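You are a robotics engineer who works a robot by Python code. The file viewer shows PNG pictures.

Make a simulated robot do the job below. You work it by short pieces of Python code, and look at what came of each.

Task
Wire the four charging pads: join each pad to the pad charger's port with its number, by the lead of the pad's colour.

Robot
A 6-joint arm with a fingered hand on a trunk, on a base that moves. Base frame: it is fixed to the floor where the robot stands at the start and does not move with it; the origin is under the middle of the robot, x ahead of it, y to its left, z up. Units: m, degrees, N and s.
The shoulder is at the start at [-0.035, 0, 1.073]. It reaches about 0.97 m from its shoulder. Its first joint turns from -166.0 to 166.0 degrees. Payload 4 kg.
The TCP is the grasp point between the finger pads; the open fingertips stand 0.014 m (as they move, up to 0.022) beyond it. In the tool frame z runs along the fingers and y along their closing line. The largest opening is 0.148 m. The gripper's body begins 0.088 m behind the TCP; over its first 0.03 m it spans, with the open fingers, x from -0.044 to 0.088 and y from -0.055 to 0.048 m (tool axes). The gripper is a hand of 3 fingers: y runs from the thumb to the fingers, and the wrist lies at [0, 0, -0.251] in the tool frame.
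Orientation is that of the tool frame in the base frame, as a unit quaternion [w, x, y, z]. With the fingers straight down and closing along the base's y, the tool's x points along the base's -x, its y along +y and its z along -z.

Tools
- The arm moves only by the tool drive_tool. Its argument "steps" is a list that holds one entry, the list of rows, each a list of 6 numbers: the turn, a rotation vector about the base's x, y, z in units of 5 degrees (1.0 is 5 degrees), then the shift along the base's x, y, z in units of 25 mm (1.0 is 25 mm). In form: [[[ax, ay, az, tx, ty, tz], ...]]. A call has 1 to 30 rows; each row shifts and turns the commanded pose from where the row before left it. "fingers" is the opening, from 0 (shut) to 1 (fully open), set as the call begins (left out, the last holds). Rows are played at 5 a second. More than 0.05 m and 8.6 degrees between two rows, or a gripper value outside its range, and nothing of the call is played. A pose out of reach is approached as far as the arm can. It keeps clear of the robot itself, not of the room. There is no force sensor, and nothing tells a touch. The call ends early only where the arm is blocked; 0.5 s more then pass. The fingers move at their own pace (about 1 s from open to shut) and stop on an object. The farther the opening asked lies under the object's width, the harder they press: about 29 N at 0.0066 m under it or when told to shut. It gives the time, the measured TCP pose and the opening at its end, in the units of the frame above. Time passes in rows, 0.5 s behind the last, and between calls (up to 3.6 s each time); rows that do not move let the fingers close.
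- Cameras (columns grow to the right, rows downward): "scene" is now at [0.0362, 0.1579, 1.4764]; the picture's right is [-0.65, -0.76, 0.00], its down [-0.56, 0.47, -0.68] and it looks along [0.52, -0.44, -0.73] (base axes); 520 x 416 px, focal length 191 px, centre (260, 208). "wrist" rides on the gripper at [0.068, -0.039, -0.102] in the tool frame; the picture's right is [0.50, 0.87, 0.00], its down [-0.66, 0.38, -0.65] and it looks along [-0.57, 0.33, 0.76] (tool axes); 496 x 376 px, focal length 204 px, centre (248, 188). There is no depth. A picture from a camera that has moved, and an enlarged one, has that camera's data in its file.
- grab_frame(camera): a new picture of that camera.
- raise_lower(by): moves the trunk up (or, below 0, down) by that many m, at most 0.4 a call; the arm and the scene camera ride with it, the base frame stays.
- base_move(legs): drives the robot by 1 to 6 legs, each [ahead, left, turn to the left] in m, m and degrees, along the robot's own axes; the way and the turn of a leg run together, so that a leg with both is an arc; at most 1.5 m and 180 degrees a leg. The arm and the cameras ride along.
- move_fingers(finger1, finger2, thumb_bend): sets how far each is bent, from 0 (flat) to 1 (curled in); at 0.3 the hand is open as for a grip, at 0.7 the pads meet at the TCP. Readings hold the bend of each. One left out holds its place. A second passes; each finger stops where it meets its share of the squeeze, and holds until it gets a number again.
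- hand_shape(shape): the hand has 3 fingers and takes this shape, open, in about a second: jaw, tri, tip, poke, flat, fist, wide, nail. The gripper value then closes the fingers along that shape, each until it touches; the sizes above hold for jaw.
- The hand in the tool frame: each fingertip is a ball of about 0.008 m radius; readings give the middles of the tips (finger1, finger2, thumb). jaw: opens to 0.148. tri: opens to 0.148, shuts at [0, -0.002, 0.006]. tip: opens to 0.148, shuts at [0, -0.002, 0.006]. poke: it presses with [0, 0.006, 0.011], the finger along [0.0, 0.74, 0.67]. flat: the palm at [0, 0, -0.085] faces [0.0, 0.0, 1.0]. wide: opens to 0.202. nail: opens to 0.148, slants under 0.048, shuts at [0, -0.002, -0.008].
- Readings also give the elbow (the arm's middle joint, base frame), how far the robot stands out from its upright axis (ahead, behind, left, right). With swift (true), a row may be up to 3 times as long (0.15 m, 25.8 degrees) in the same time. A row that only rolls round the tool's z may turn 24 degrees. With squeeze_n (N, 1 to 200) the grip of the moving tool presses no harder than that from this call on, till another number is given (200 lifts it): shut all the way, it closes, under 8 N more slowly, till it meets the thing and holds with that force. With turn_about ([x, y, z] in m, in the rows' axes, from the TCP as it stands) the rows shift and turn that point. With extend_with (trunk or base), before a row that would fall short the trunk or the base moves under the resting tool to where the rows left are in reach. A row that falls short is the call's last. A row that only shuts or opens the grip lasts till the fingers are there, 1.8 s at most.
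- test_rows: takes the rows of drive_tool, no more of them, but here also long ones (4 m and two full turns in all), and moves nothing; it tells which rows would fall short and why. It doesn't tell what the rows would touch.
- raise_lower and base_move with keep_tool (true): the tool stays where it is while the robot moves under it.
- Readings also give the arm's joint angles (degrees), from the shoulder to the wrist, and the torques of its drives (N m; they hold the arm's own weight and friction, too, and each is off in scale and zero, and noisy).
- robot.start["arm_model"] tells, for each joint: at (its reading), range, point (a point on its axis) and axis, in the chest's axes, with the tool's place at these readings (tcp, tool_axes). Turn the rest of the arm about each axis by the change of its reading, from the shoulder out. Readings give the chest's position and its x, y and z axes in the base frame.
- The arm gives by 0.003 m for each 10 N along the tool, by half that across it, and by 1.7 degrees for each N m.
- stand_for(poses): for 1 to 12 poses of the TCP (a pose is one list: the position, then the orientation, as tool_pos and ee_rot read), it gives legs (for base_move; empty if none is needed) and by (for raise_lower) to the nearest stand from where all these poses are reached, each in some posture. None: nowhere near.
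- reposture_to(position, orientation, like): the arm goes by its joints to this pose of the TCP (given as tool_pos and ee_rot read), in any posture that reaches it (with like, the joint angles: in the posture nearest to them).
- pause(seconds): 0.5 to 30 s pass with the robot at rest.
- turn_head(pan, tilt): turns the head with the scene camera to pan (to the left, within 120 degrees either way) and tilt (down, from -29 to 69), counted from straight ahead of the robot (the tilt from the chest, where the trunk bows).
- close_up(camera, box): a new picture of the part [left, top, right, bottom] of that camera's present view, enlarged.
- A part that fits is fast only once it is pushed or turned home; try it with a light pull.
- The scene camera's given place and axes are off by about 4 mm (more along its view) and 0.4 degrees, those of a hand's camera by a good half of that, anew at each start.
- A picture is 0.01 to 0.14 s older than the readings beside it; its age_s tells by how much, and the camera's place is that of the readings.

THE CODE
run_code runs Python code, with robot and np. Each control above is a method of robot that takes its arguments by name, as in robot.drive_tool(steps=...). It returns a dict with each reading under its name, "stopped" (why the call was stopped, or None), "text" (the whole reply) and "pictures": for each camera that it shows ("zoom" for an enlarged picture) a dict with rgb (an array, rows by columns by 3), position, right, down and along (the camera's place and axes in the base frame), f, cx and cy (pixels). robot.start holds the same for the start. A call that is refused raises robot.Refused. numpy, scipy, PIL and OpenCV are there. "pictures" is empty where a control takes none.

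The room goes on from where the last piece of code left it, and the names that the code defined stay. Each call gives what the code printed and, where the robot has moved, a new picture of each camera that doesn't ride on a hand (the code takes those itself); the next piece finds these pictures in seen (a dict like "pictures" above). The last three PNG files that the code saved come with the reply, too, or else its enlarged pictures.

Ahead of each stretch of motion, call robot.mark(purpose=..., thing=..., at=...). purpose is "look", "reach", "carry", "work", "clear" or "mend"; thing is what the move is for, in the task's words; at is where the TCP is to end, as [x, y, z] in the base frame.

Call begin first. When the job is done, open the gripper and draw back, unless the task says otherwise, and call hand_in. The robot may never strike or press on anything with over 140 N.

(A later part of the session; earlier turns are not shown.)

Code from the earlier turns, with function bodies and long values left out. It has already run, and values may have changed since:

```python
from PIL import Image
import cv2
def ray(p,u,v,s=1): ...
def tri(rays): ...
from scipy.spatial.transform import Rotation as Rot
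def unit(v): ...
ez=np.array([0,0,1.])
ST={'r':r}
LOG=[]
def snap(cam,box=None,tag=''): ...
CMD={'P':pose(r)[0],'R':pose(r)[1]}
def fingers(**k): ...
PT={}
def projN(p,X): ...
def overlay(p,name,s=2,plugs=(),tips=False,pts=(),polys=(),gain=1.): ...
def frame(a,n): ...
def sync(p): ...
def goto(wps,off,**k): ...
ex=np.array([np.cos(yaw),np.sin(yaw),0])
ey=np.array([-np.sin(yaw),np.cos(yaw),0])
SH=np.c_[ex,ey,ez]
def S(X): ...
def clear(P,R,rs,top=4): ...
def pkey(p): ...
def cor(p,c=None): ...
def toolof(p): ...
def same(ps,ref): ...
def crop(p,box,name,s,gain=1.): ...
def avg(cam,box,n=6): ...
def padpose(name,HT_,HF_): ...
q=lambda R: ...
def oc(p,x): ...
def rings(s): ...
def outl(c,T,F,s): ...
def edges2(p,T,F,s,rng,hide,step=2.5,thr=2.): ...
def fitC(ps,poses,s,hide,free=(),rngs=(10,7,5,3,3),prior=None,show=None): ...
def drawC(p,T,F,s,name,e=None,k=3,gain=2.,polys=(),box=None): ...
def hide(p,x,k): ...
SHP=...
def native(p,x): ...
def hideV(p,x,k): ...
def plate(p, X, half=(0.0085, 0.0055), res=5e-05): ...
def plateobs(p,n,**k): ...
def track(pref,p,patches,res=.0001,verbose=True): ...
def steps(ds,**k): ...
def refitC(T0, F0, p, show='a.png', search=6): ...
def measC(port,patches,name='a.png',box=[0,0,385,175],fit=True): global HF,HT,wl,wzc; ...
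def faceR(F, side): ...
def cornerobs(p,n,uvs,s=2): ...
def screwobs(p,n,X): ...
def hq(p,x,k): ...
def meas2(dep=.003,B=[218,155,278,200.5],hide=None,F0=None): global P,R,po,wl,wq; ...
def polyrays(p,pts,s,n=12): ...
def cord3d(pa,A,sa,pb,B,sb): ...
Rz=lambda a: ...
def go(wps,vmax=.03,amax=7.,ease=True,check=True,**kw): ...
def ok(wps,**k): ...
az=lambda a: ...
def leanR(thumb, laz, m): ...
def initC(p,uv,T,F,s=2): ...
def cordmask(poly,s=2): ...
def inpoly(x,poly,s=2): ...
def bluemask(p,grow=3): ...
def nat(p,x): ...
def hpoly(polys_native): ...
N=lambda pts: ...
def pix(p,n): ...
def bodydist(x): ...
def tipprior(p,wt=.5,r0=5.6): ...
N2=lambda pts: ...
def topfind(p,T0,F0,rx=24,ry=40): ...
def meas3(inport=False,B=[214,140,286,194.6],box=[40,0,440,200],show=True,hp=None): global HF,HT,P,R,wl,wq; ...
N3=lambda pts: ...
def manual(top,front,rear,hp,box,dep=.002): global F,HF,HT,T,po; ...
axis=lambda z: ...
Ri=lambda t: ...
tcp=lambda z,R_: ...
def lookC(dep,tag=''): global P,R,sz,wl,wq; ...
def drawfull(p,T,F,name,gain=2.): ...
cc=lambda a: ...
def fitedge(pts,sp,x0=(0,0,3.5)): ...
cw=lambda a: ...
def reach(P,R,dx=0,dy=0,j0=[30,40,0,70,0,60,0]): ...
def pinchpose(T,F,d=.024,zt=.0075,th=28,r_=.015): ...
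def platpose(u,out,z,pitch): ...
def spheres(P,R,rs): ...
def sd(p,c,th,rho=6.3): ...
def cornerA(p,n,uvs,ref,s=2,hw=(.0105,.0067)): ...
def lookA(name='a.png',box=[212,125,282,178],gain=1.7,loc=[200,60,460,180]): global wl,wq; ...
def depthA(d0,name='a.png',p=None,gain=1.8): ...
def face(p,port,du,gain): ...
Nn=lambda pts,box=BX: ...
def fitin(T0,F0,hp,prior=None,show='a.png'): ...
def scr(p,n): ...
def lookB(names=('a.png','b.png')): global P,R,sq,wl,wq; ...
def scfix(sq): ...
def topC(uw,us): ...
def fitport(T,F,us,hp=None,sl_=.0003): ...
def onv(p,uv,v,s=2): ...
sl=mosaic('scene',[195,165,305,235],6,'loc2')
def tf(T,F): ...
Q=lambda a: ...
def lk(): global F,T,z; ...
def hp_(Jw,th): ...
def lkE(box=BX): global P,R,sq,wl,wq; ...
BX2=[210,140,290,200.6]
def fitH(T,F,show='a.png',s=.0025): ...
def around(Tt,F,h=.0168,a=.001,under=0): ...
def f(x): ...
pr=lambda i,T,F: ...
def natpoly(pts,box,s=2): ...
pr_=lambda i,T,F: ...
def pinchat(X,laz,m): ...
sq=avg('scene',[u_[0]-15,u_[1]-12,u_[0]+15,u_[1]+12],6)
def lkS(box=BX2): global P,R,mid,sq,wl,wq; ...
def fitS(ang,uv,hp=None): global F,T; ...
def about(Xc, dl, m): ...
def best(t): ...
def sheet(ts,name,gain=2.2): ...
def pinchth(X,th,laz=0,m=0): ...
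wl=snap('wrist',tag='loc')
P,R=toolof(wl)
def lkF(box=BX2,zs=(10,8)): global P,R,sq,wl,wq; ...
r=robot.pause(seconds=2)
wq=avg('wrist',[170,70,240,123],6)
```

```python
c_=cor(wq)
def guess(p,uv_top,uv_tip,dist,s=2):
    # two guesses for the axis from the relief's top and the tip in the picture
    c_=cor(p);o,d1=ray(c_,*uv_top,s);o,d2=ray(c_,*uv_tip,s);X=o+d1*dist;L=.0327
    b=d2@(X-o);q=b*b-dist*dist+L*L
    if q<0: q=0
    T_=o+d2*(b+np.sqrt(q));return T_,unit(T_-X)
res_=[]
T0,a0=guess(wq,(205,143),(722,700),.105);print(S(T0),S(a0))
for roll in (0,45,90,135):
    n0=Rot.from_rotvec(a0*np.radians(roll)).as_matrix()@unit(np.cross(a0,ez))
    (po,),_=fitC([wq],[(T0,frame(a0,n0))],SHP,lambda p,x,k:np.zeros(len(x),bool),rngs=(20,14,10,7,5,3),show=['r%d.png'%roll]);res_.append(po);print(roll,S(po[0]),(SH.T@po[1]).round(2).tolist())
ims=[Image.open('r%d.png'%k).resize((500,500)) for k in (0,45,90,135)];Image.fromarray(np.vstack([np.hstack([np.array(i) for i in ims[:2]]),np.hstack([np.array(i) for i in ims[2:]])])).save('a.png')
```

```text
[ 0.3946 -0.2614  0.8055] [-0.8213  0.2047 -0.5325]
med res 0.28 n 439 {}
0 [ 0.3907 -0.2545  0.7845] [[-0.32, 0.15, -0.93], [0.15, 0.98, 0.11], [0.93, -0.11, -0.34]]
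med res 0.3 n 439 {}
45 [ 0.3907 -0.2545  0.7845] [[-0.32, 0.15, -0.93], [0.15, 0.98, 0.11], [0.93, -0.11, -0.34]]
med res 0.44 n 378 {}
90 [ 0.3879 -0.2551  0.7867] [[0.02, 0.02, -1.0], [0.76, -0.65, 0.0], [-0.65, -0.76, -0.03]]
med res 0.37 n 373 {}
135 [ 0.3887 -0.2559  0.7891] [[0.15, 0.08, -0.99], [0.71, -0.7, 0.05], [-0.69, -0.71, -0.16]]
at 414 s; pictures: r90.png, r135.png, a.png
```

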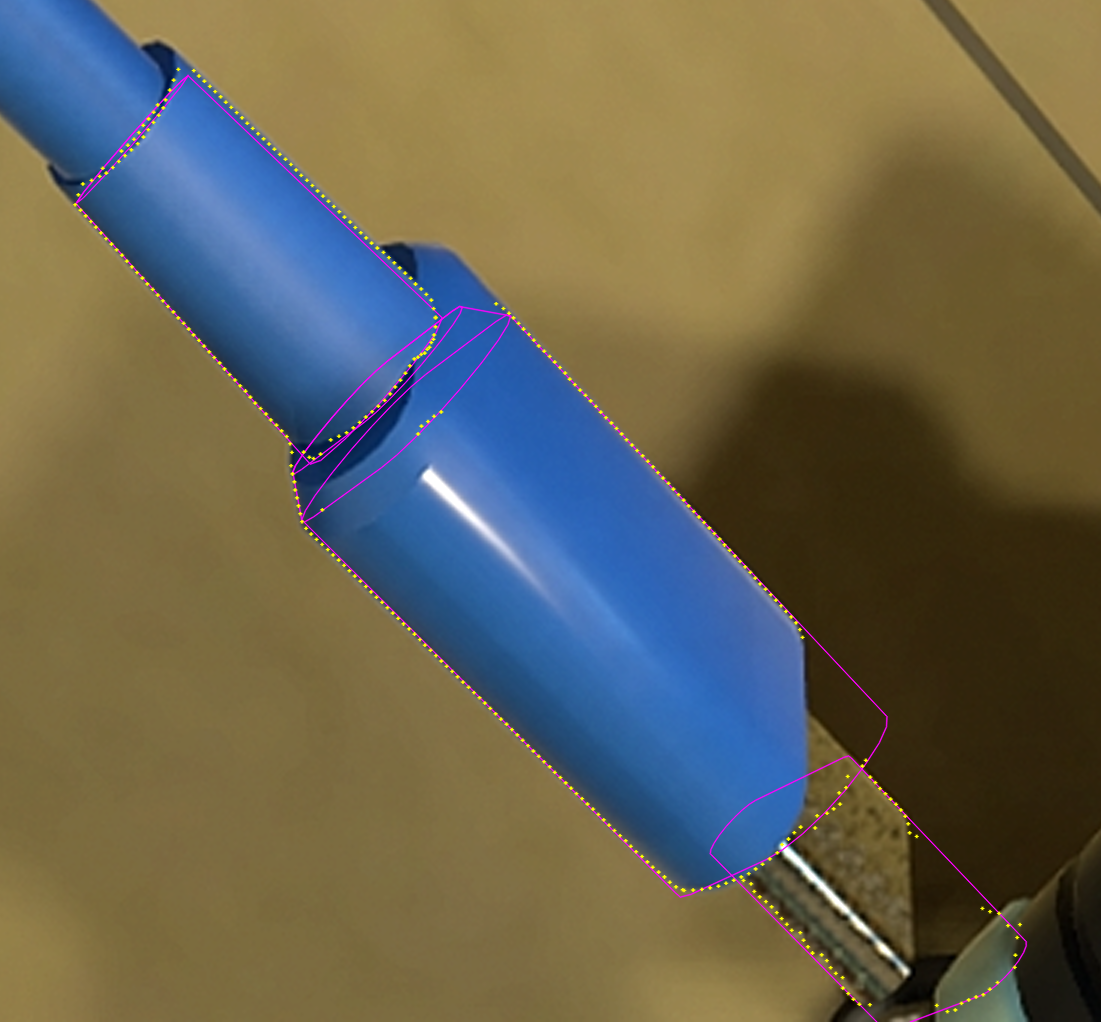

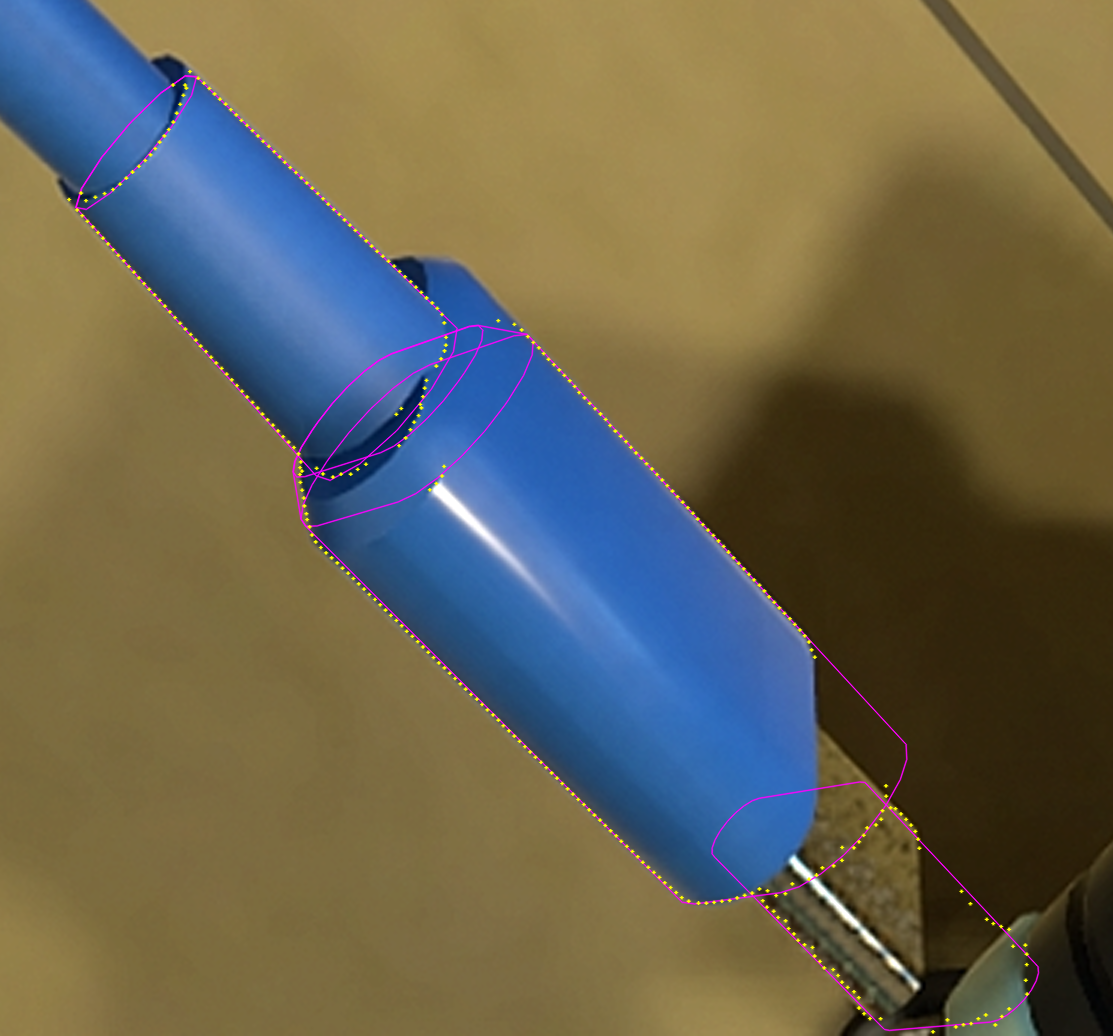

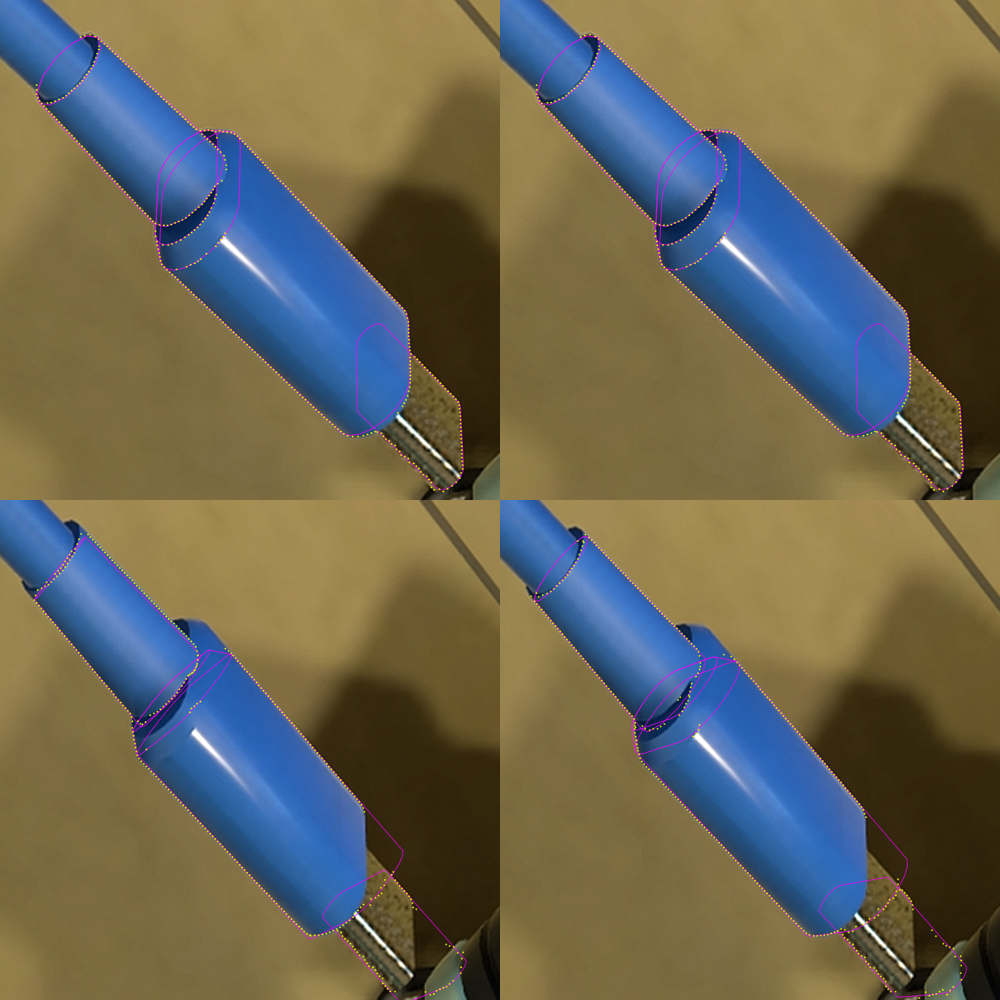

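```python
TC,FC=res_[0]
AB=[232,188,272,220]
sa0=avg('scene',AB,6);same([sa0],sl)
top=PT['p2']+ez*.031
overlay(sa0,'a.png',2,gain=1.8,pts=[top,top+ez*.02,top+ez*.04,top+ez*.025-ex*.02,top+ez*.025-ex*.04,top+ez*.025-ey*.02,top+ez*.025-ey*.04],polys=[np.array([top+ez*.025,TC-FC[:,2]*.03])])
aC=FC[:,2];Xp=TC-aC*.016;print(S(Xp),np.linalg.norm(TC-aC*.0238-top))
MID0=np.array([.866*.0061,-.5*.0061,.0062])
Rg=leanR(52,0,0);Pg=Xp-Rg@MID0;print(reach(Pg,Rg,j0=ST['r']['joint angles']),clear(Pg,Rg,[.021]*3,2))
for psi in (190,195,200,205):
    X_=PT['p2']+az(psi)*.35;X_[2]=.80;Rg=leanR(psi-180+60,0,0);print(psi,S(X_).round(3),reach(X_-Rg@MID0,Rg,j0=ST['r']['joint angles']))
```

```text
[ 0.4057 -0.2562  0.7899] 0.29708909300555164
([40.0, 24.0, 0.0, 134.0, 24.0, 16.0, 73.0], np.float64(0.0)) [(np.float64(7.2), 'dj2', 'shelf'), (np.float64(11.5), 'cap2', 'shelf')]
190 [ 0.339 -0.22   0.8  ] ([42.0, 18.0, 0.0, 147.0, 39.0, 10.0, 38.0], np.float64(0.01))
195 [ 0.345 -0.25   0.8  ] ([46.0, 20.0, 0.0, 143.0, 35.0, 12.0, 33.0], np.float64(0.0))
200 [ 0.354 -0.279  0.8  ] ([49.0, 22.0, 0.0, 139.0, 30.0, 15.0, 30.0], np.float64(0.0))
205 [ 0.366 -0.307  0.8  ] ([51.0, 24.0, 0.0, 134.0, 25.0, 18.0, 28.0], np.float64(0.0))
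at 414 s; pictures: a.png
```

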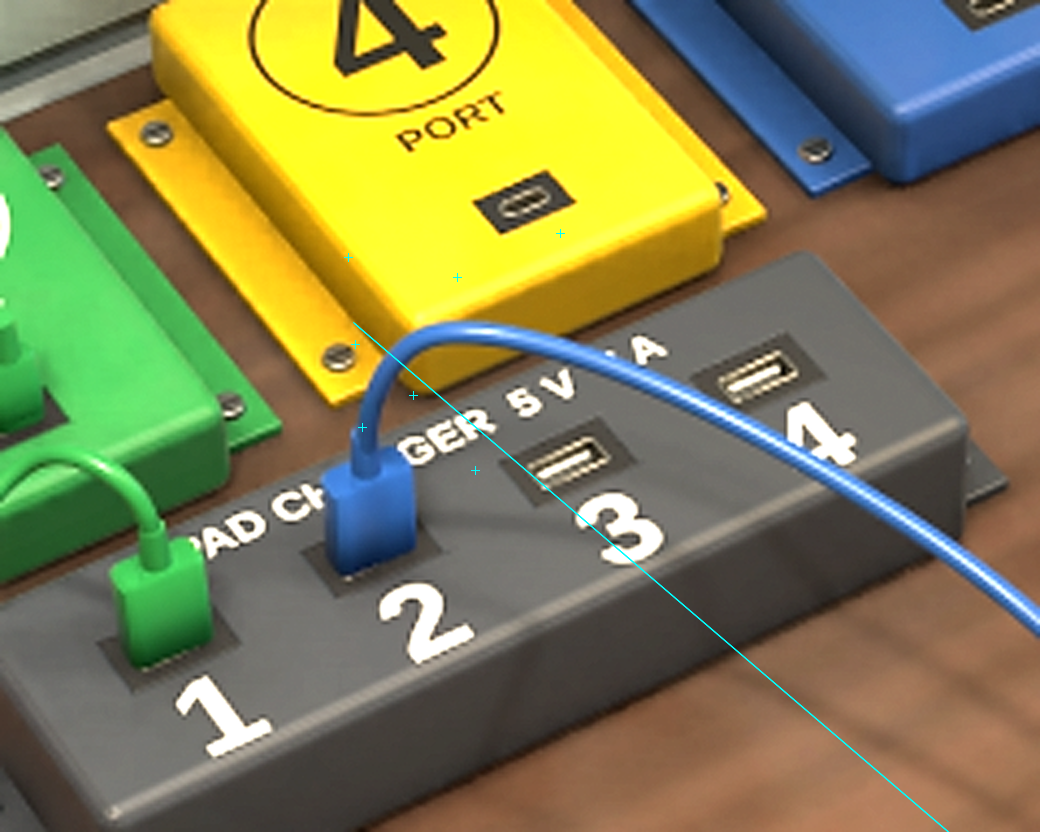

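```python
off=sync(wl);Rg=leanR(52,0,0);Pg=Xp-Rg@MID0
robot.mark(purpose='mend',thing='blue lead, small plug',at=Pg.tolist())
goto([(Pg+ez*.018,leanR(48,0,0)),(Pg,Rg)],off,vmax=.012,amax=7,squeeze_n=6)
lkF(BX2,(15,12));drawC(wq,TC,FC,SHP,'c.png',gain=2.5)
```

```text
rows 7 t 415.6 pos [ 0.3624 -0.3067  0.798 ] err mm [ 0.3 -0.8  1.1] deg [-0.29  0.39 -0.12] j [40.0, 23.6, 0.0, 134.3, 23.2, 15.6, 73.7] tq [2.52, -13.16, 0.22, -2.6, 0.05, -0.21, 0.0] bend [0.63, 0.63, 0.63] tips [[0.0185, 0.0102, 0.006], [-0.0181, 0.0099, 0.0062], [0.0004, -0.0217, 0.006]]
tcp [ 0.3993 -0.2562  0.797 ]
at 416 s; pictures: scene, a.png, b.png, c.png
```

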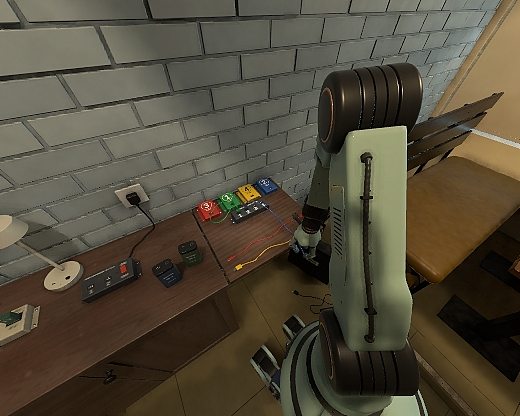

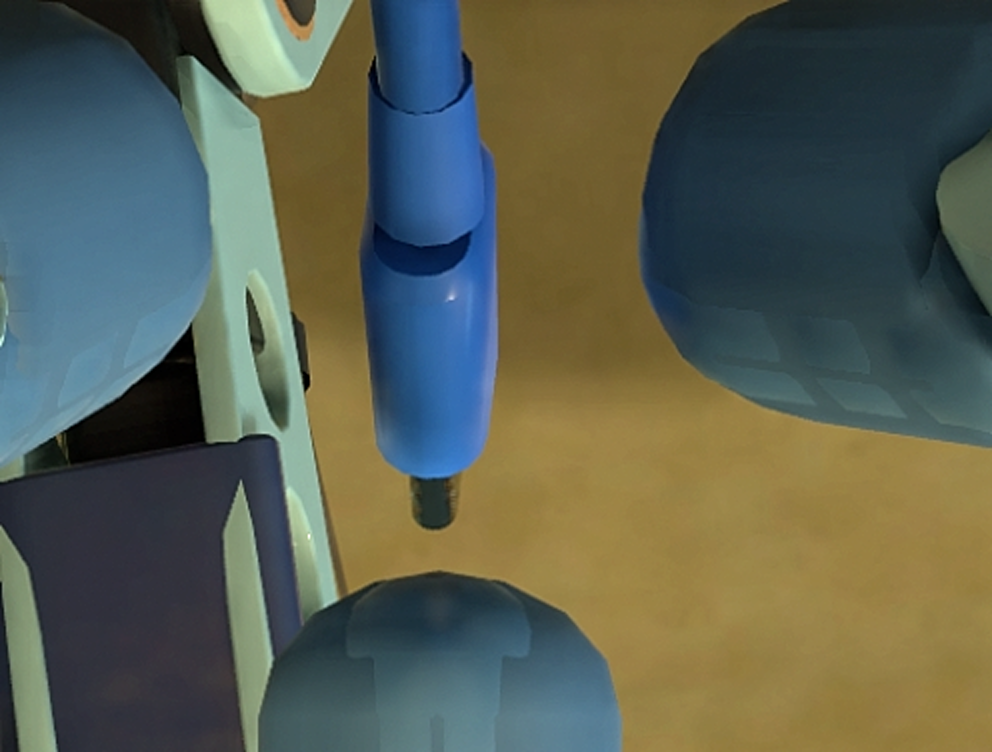

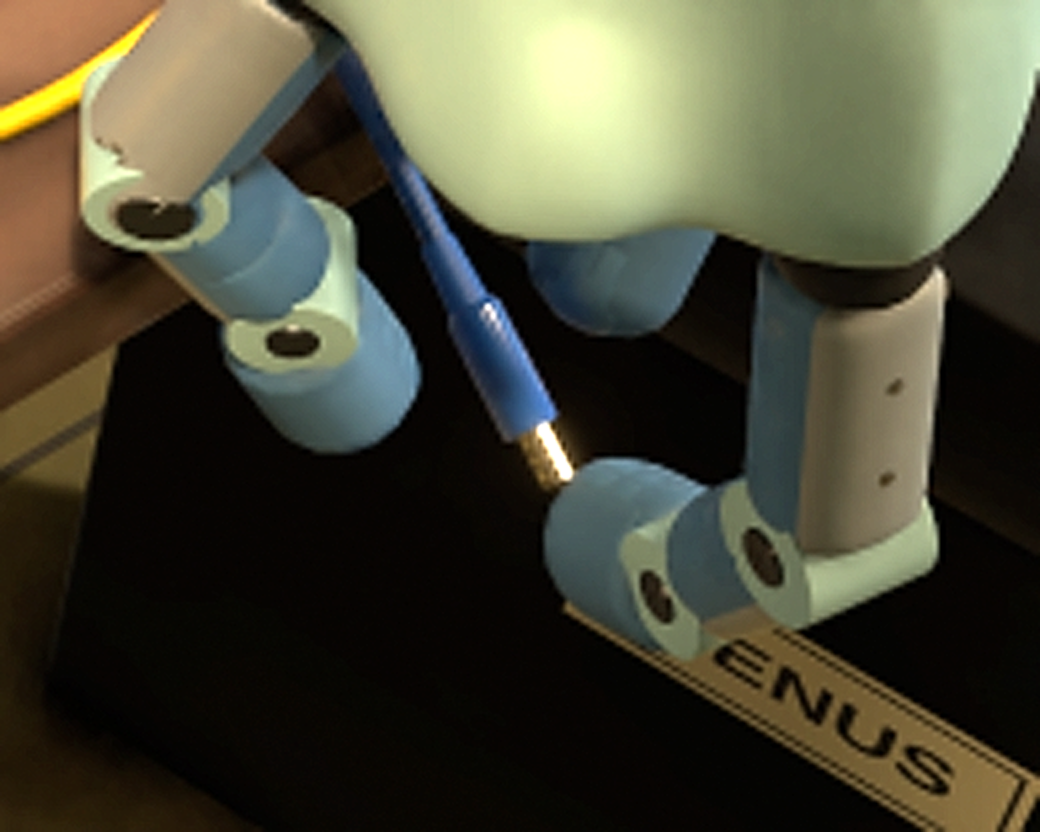

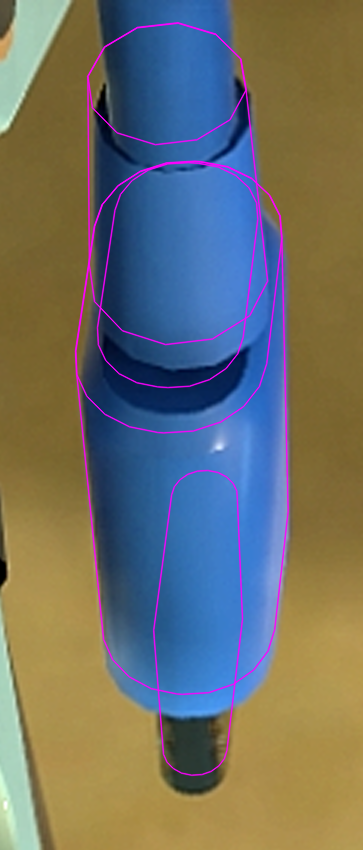

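```python
fingers(finger1=.70,thumb_bend=.70)
X_=PT['p2']+az(198)*.334;X_[2]=.80;Rg=leanR(72,0,0)
goto([(Pg,leanR(52,0,0)),(X_-Rg@MID0,Rg)],sync(wl),vmax=.008,amax=5)
def arch():
    global sa
    sa=avg('scene',AB,6);same([sa],sl)
    overlay(sa,'c.png',2,gain=1.8,polys=[np.array([top+ez*.015,P+R@MID0])])
lkF(BX2,(15,12));arch()
```

```text
None t 416.9 pos [0.3622, -0.3068, 0.798] bend [0.66, 0.63, 0.68] tips [[0.0123, 0.007, 0.007], [-0.0181, 0.0099, 0.0062], [-0.0001, -0.0132, 0.0064]]
rows 8 t 418.9 pos [ 0.3207 -0.3085  0.8048] err mm [-1.2 -0.3 -1.2] deg [-0.39 -0.16 -0.34] j [45.4, 20.8, 0.0, 139.7, 30.2, 14.1, 41.7] tq [2.01, -12.09, 0.0, -2.83, -0.07, 0.01, 0.0] bend [0.66, 0.63, 0.7] tips [[0.0109, 0.0056, 0.0075], [-0.0181, 0.0099, 0.0062], [-0.0004, -0.0084, 0.0073]]
tcp [ 0.3591 -0.2632  0.8058]
at 419 s; pictures: scene, a.png, b.png, c.png
```

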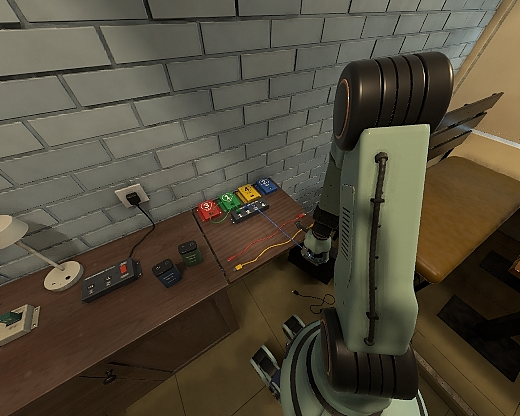

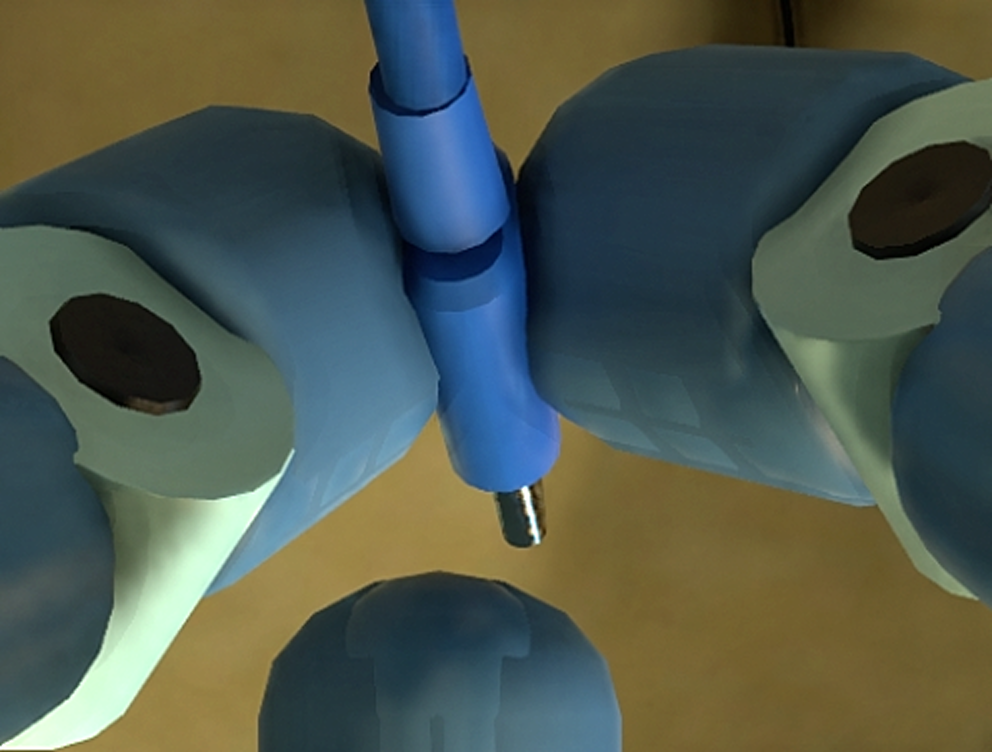

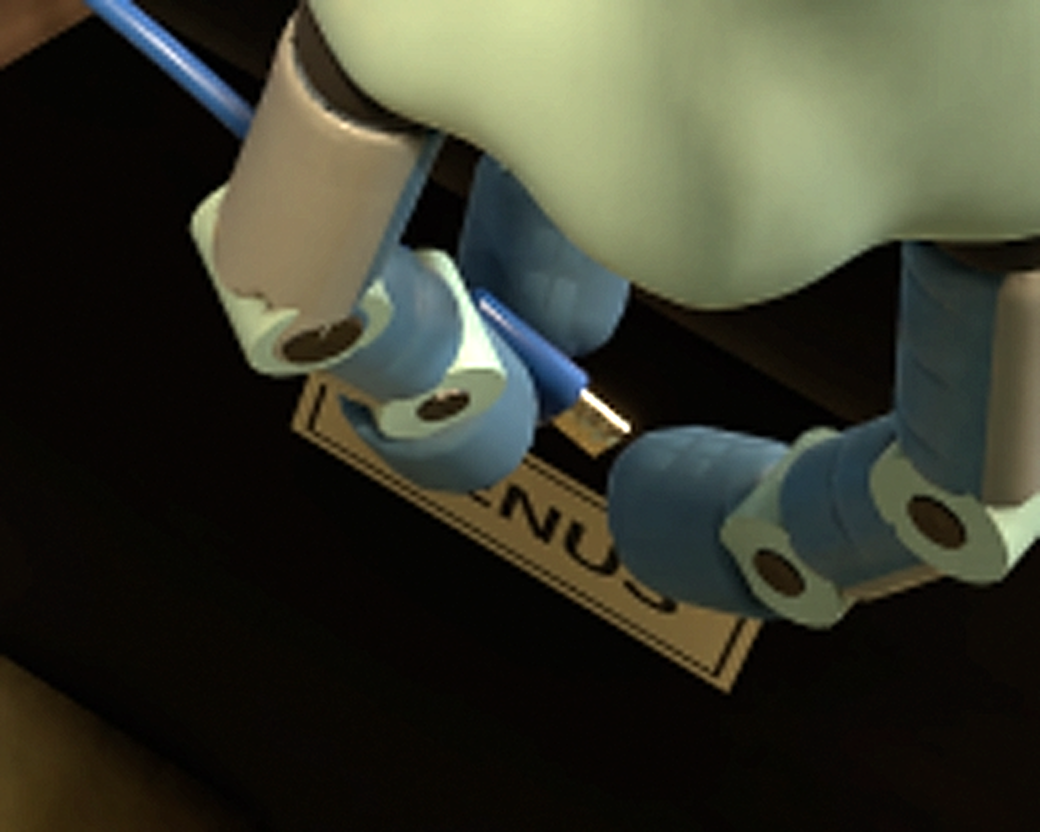

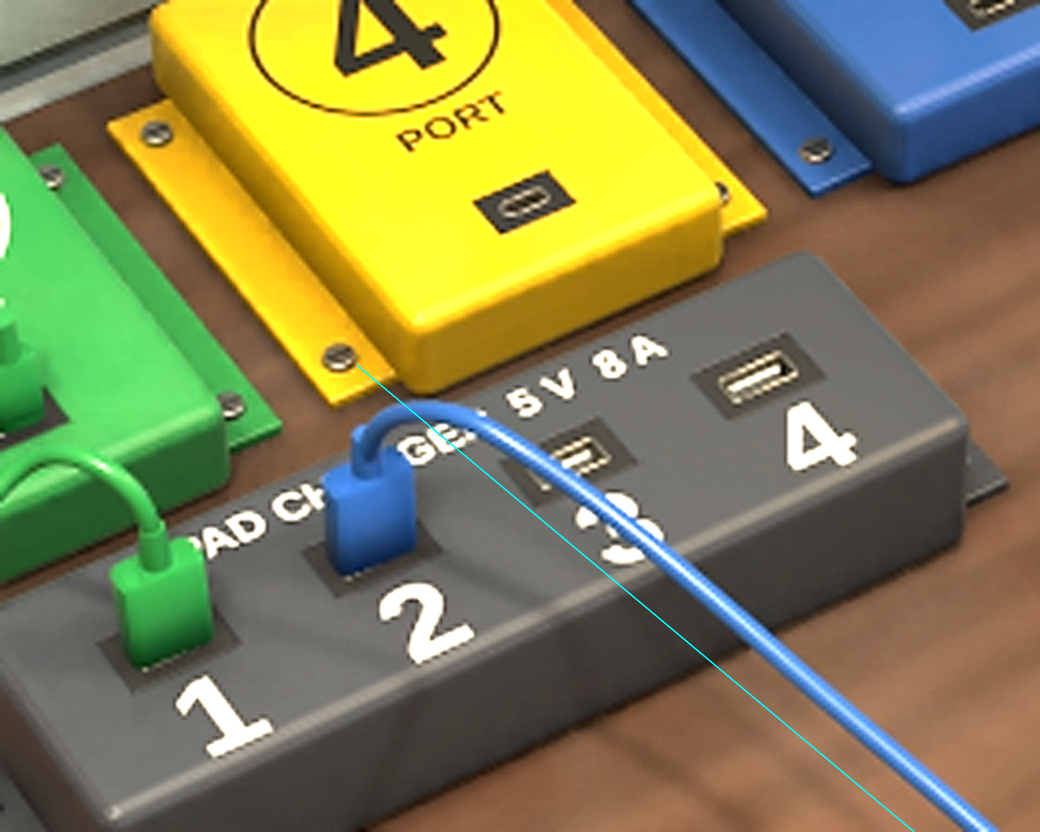

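```python
off=sync(wl)
def at(psi,d,z,th):
    X_=PT['p2']+az(psi)*d;X_[2]=z;Rg=leanR(th,0,0);return X_-Rg@MID0,Rg
goto([at(196,.342,.80,72),at(197,.322,.788,72)],off,vmax=.006)
fingers(finger1=.62,finger2=.62,thumb_bend=.62)
robot.mark(purpose='mend',thing='blue lead, small plug',at=at(197,.325,.825,40)[0].tolist())
goto([at(197,.332,.803,70),at(197,.325,.825,45)],off,vmax=.012,amax=7)
r=robot.pause(seconds=2);ST['r']=r
lkF([180,60,320,166],(15,12))
```

```text
rows 8 t 421.1 pos [ 0.3351 -0.3015  0.7943] err mm [ 1.8 -0.3 -0.1] deg [-0.24  0.09 -0.11] j [42.6, 23.0, 0.0, 138.5, 30.2, 13.2, 43.7] tq [1.52, -13.5, 0.56, -2.92, -0.07, -0.08, 0.01] bend [0.66, 0.63, 0.7] tips [[0.0109, 0.0056, 0.0075], [-0.0181, 0.0099, 0.0062], [-0.0004, -0.0084, 0.0073]]
None t 422.4 pos [0.3348, -0.3016, 0.7943] bend [0.63, 0.62, 0.67] tips [[0.0165, 0.0104, 0.008], [-0.0206, 0.011, 0.0061], [0.0001, -0.017, 0.0072]]
rows 6 t 424.0 pos [ 0.3317 -0.2996  0.8313] err mm [ 1.  -0.7 -0.1] deg [-0.12  0.   -0.13] j [43.6, 16.3, 0.0, 139.0, 21.6, 19.1, 78.8] tq [1.91, -12.13, 0.4, -3.6, 0.11, -0.11, -0.02] bend [0.62, 0.62, 0.62] tips [[0.0187, 0.0109, 0.006], [-0.0206, 0.011, 0.0061], [-0.0002, -0.0223, 0.0064]]
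tcp [ 0.3692 -0.2537  0.8309]
at 426 s; pictures: scene, a.png, b.png, c.png
```

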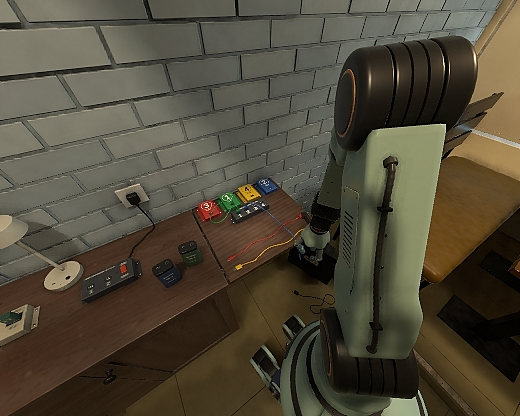

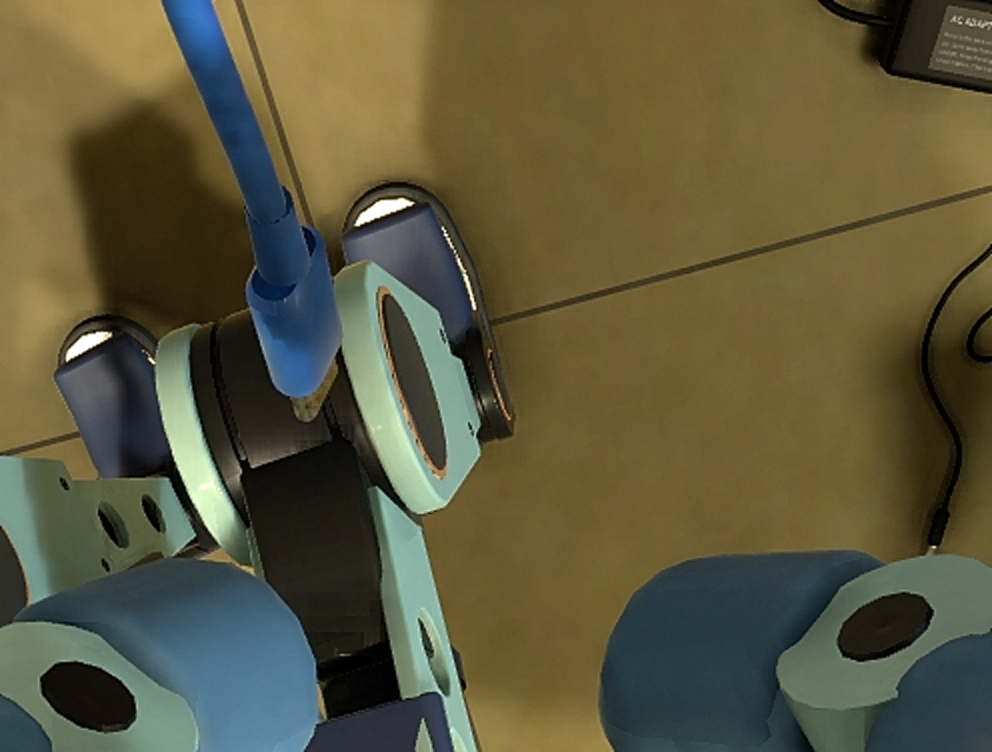

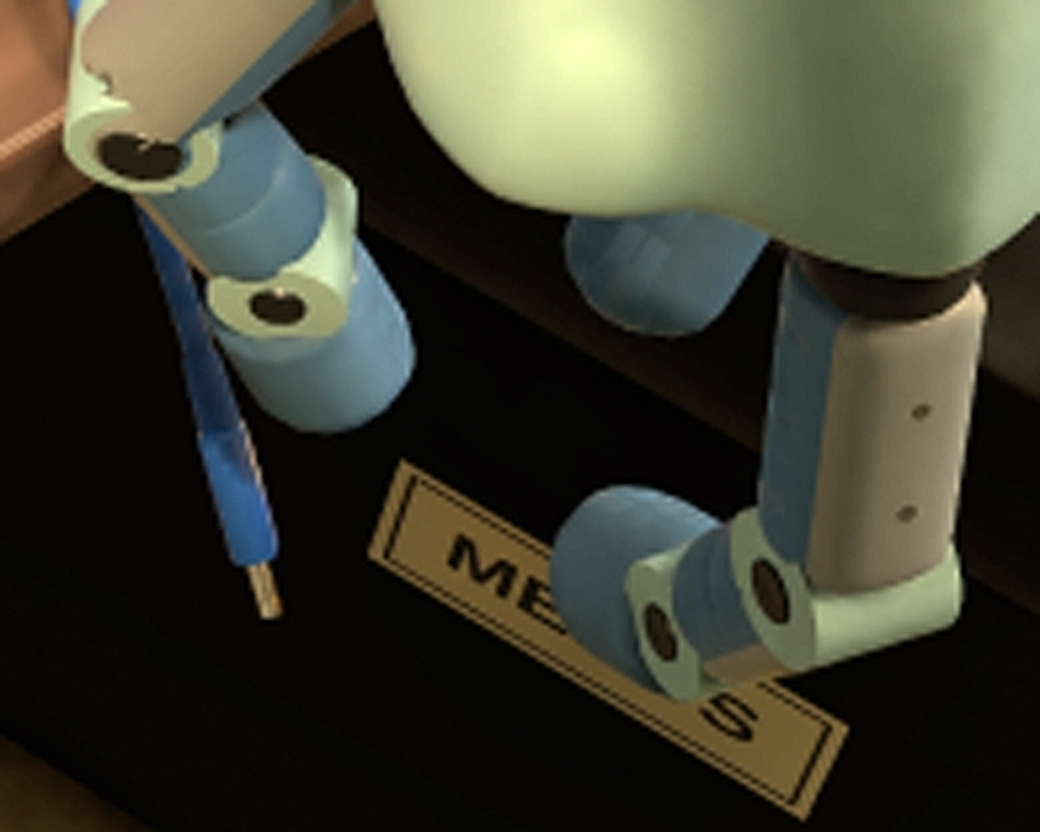

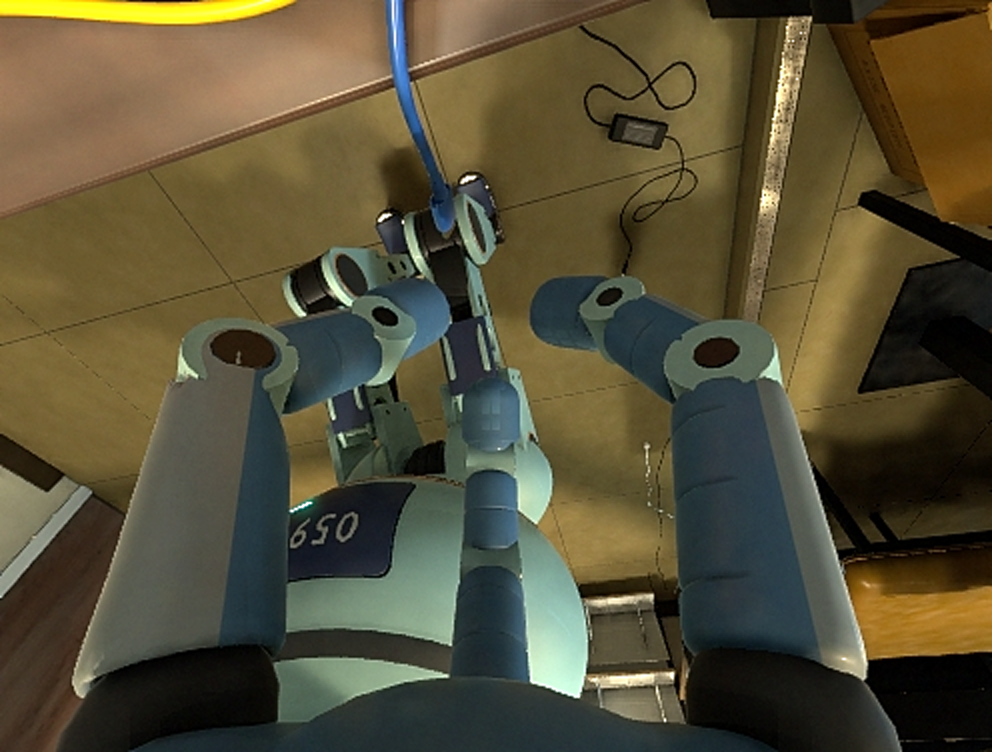

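```python
Xa,e1=tri([ray(cor(wq),268,205,2),ray(cor(sq),203,345,2)]);Xb,e2=tri([ray(cor(wq),320,393,2),ray(cor(sq),272,615,2)]);print(S(Xa),S(Xb),e1,e2,np.linalg.norm(Xa-Xb),S(unit(Xb-Xa)))
wq=avg('wrist',[195,78,251,120.4],6);same([wq],wl)
a0=unit(Xb-Xa);res_=[]
for roll in (20,45):
    n0=Rot.from_rotvec(a0*np.radians(roll)).as_matrix()@unit(np.cross(a0,ez))
    (po,),_=fitC([wq],[(Xa+a0*.0327,frame(a0,n0))],SHP,lambda p,x,k:np.zeros(len(x),bool),rngs=(20,14,10,7,5,3),show=['a.png']);res_.append(po);print(roll,S(po[0]),(SH.T@po[1]).round(2).tolist())
TC,FC=po;drawC(sq,TC,FC,SHP,'b.png',k=4,gain=2.2);arch()
```

```text
[ 0.4105 -0.2454  0.7834] [ 0.3843 -0.2392  0.7602] [0.0006534477807223292, 0.0006534477807222813] [0.0005488311299003375, 0.0005488311299002772] 0.03553640768032522 [-0.7363  0.1733 -0.6541]
med res 0.22 n 436 {}
20 [ 0.3856 -0.2389  0.7621] [[-0.44, 0.45, -0.77], [0.53, 0.83, 0.18], [0.72, -0.33, -0.61]]
med res 0.22 n 436 {}
45 [ 0.3856 -0.2389  0.7621] [[-0.44, 0.45, -0.77], [0.53, 0.83, 0.18], [0.72, -0.33, -0.61]]
at 426 s; pictures: a.png, b.png, c.png
```

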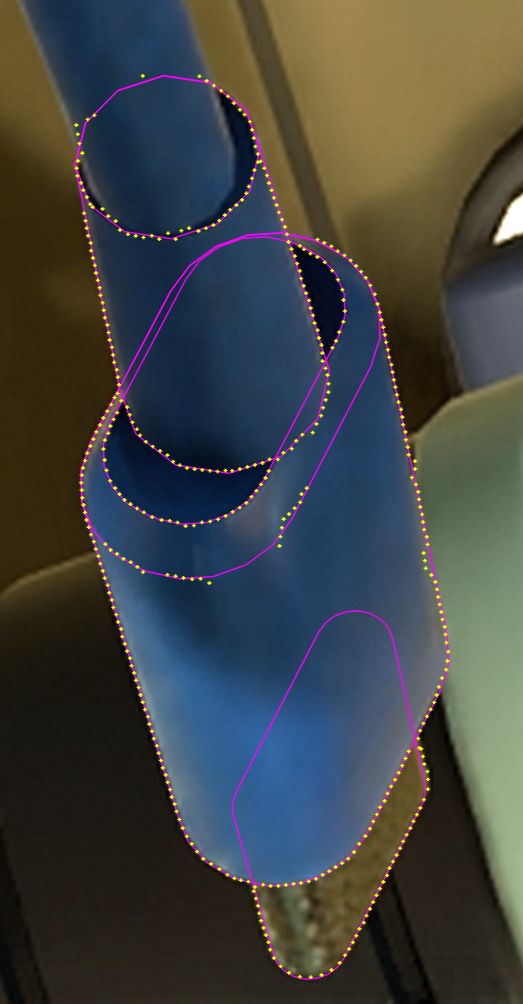

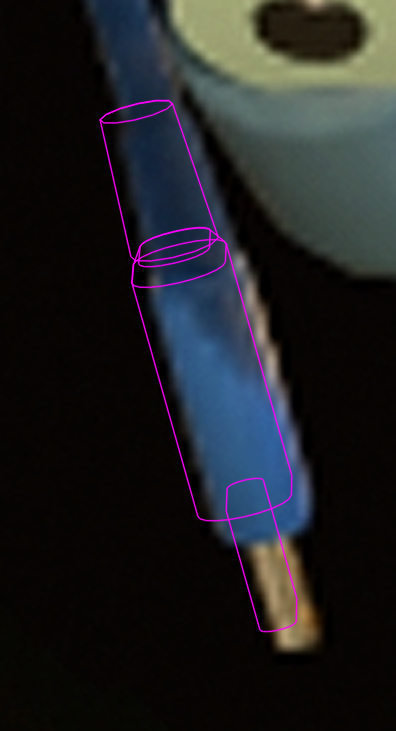

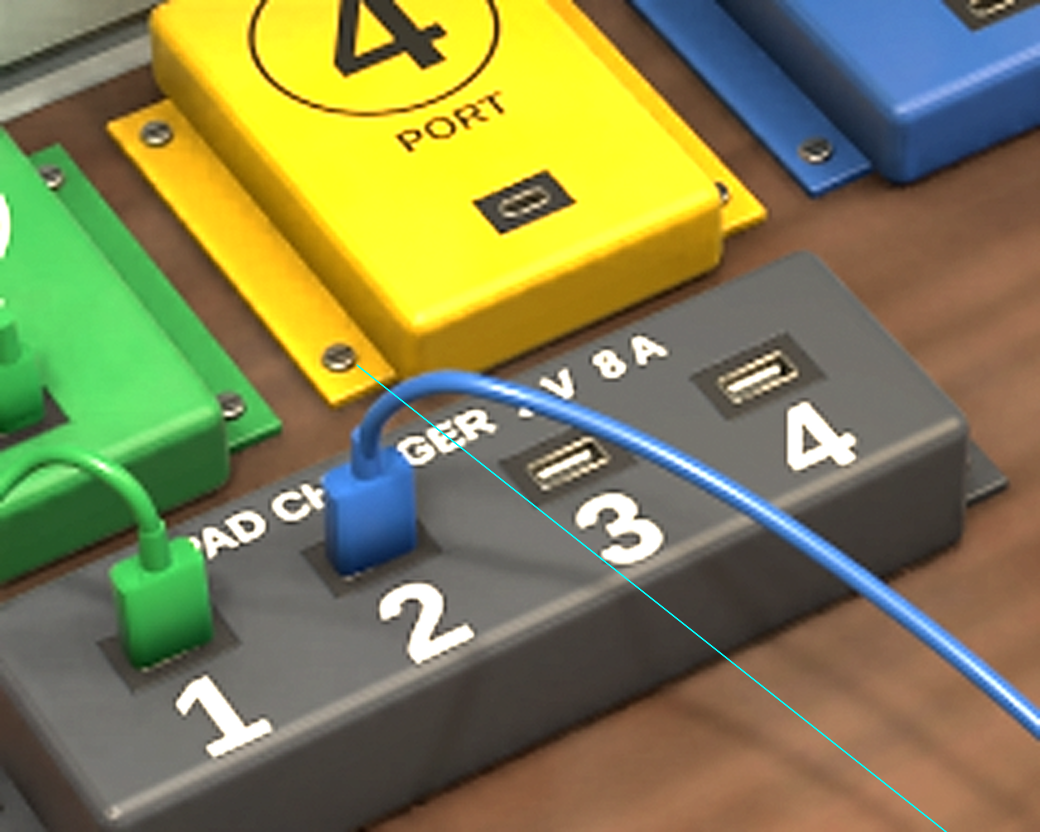

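```python
ts=sorted(set(round(p['t'],1) for p in LOG if 262<p['t']<382))
print([(t,sum(1 for p in LOG if abs(p['t']-t)<.05 and p['cam']=='scene')) for t in ts])
def sheet2(ts,name,cam='scene',gain=2.,w=330,cols=4,fmax=1e9):
    ims=[]
    for t in ts:
        c=[p for p in LOG if abs(p['t']-t)<.05 and p['cam']==cam and p['f']<=fmax]
        if not c: continue
        c.sort(key=lambda p:-p['f']);p=c[0]
        im=cv2.resize(np.clip(p['rgb']*gain,0,255).astype(np.uint8),(w,int(w*.8)),interpolation=cv2.INTER_AREA)
        cv2.putText(im,'%.1f'%t,(5,20),0,.6,(255,255,0),2);ims.append(im)
    while len(ims)%cols: ims.append(ims[0]*0)
    Image.fromarray(np.vstack([np.hstack(ims[i:i+cols]) for i in range(0,len(ims),cols)])).save(name)
sheet2([t for t in ts if 276<t<323],'a.png');sheet2([t for t in ts if t>338],'b.png');sheet2([t for t in ts if t>338],'c.png',cam='wrist')
```

```text
[(263.1, 2), (265.8, 3), (267.0, 0), (268.3, 0), (271.3, 0), (274.2, 0), (274.9, 0), (278.5, 1), (280.9, 5), (282.6, 0), (283.8, 0), (285.1, 0), (288.3, 6), (289.3, 1), (289.8, 1), (290.4, 1), (291.3, 2), (292.1, 1), (293.2, 4), (294.3, 1), (295.8, 3), (300.8, 5), (302.1, 1), (304.3, 1), (305.8, 1), (306.8, 0), (308.1, 1), (310.0, 0), (312.5, 4), (317.6, 1), (318.9, 1), (319.9, 0), (324.6, 2), (325.6, 1), (326.3, 1), (327.0, 1), (327.8, 1), (328.5, 1), (328.8, 1), (329.3, 1), (329.8, 1), (330.5, 1), (331.6, 1), (332.1, 1), (332.6, 1), (333.3, 1), (334.0, 1), (334.6, 1), (335.9, 1), (337.2, 3), (338.3, 3), (343.0, 1), (344.3, 2), (347.8, 2), (349.5, 2), (351.4, 1), (352.8, 1), (355.4, 2), (356.4, 2), (357.8, 3), (360.8, 2), (365.1, 2), (367.2, 1), (368.3, 1), (370.4, 1), (372.2, 2), (377.6, 1), (381.5, 3)]
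at 426 s; pictures: a.png, b.png, c.png
```

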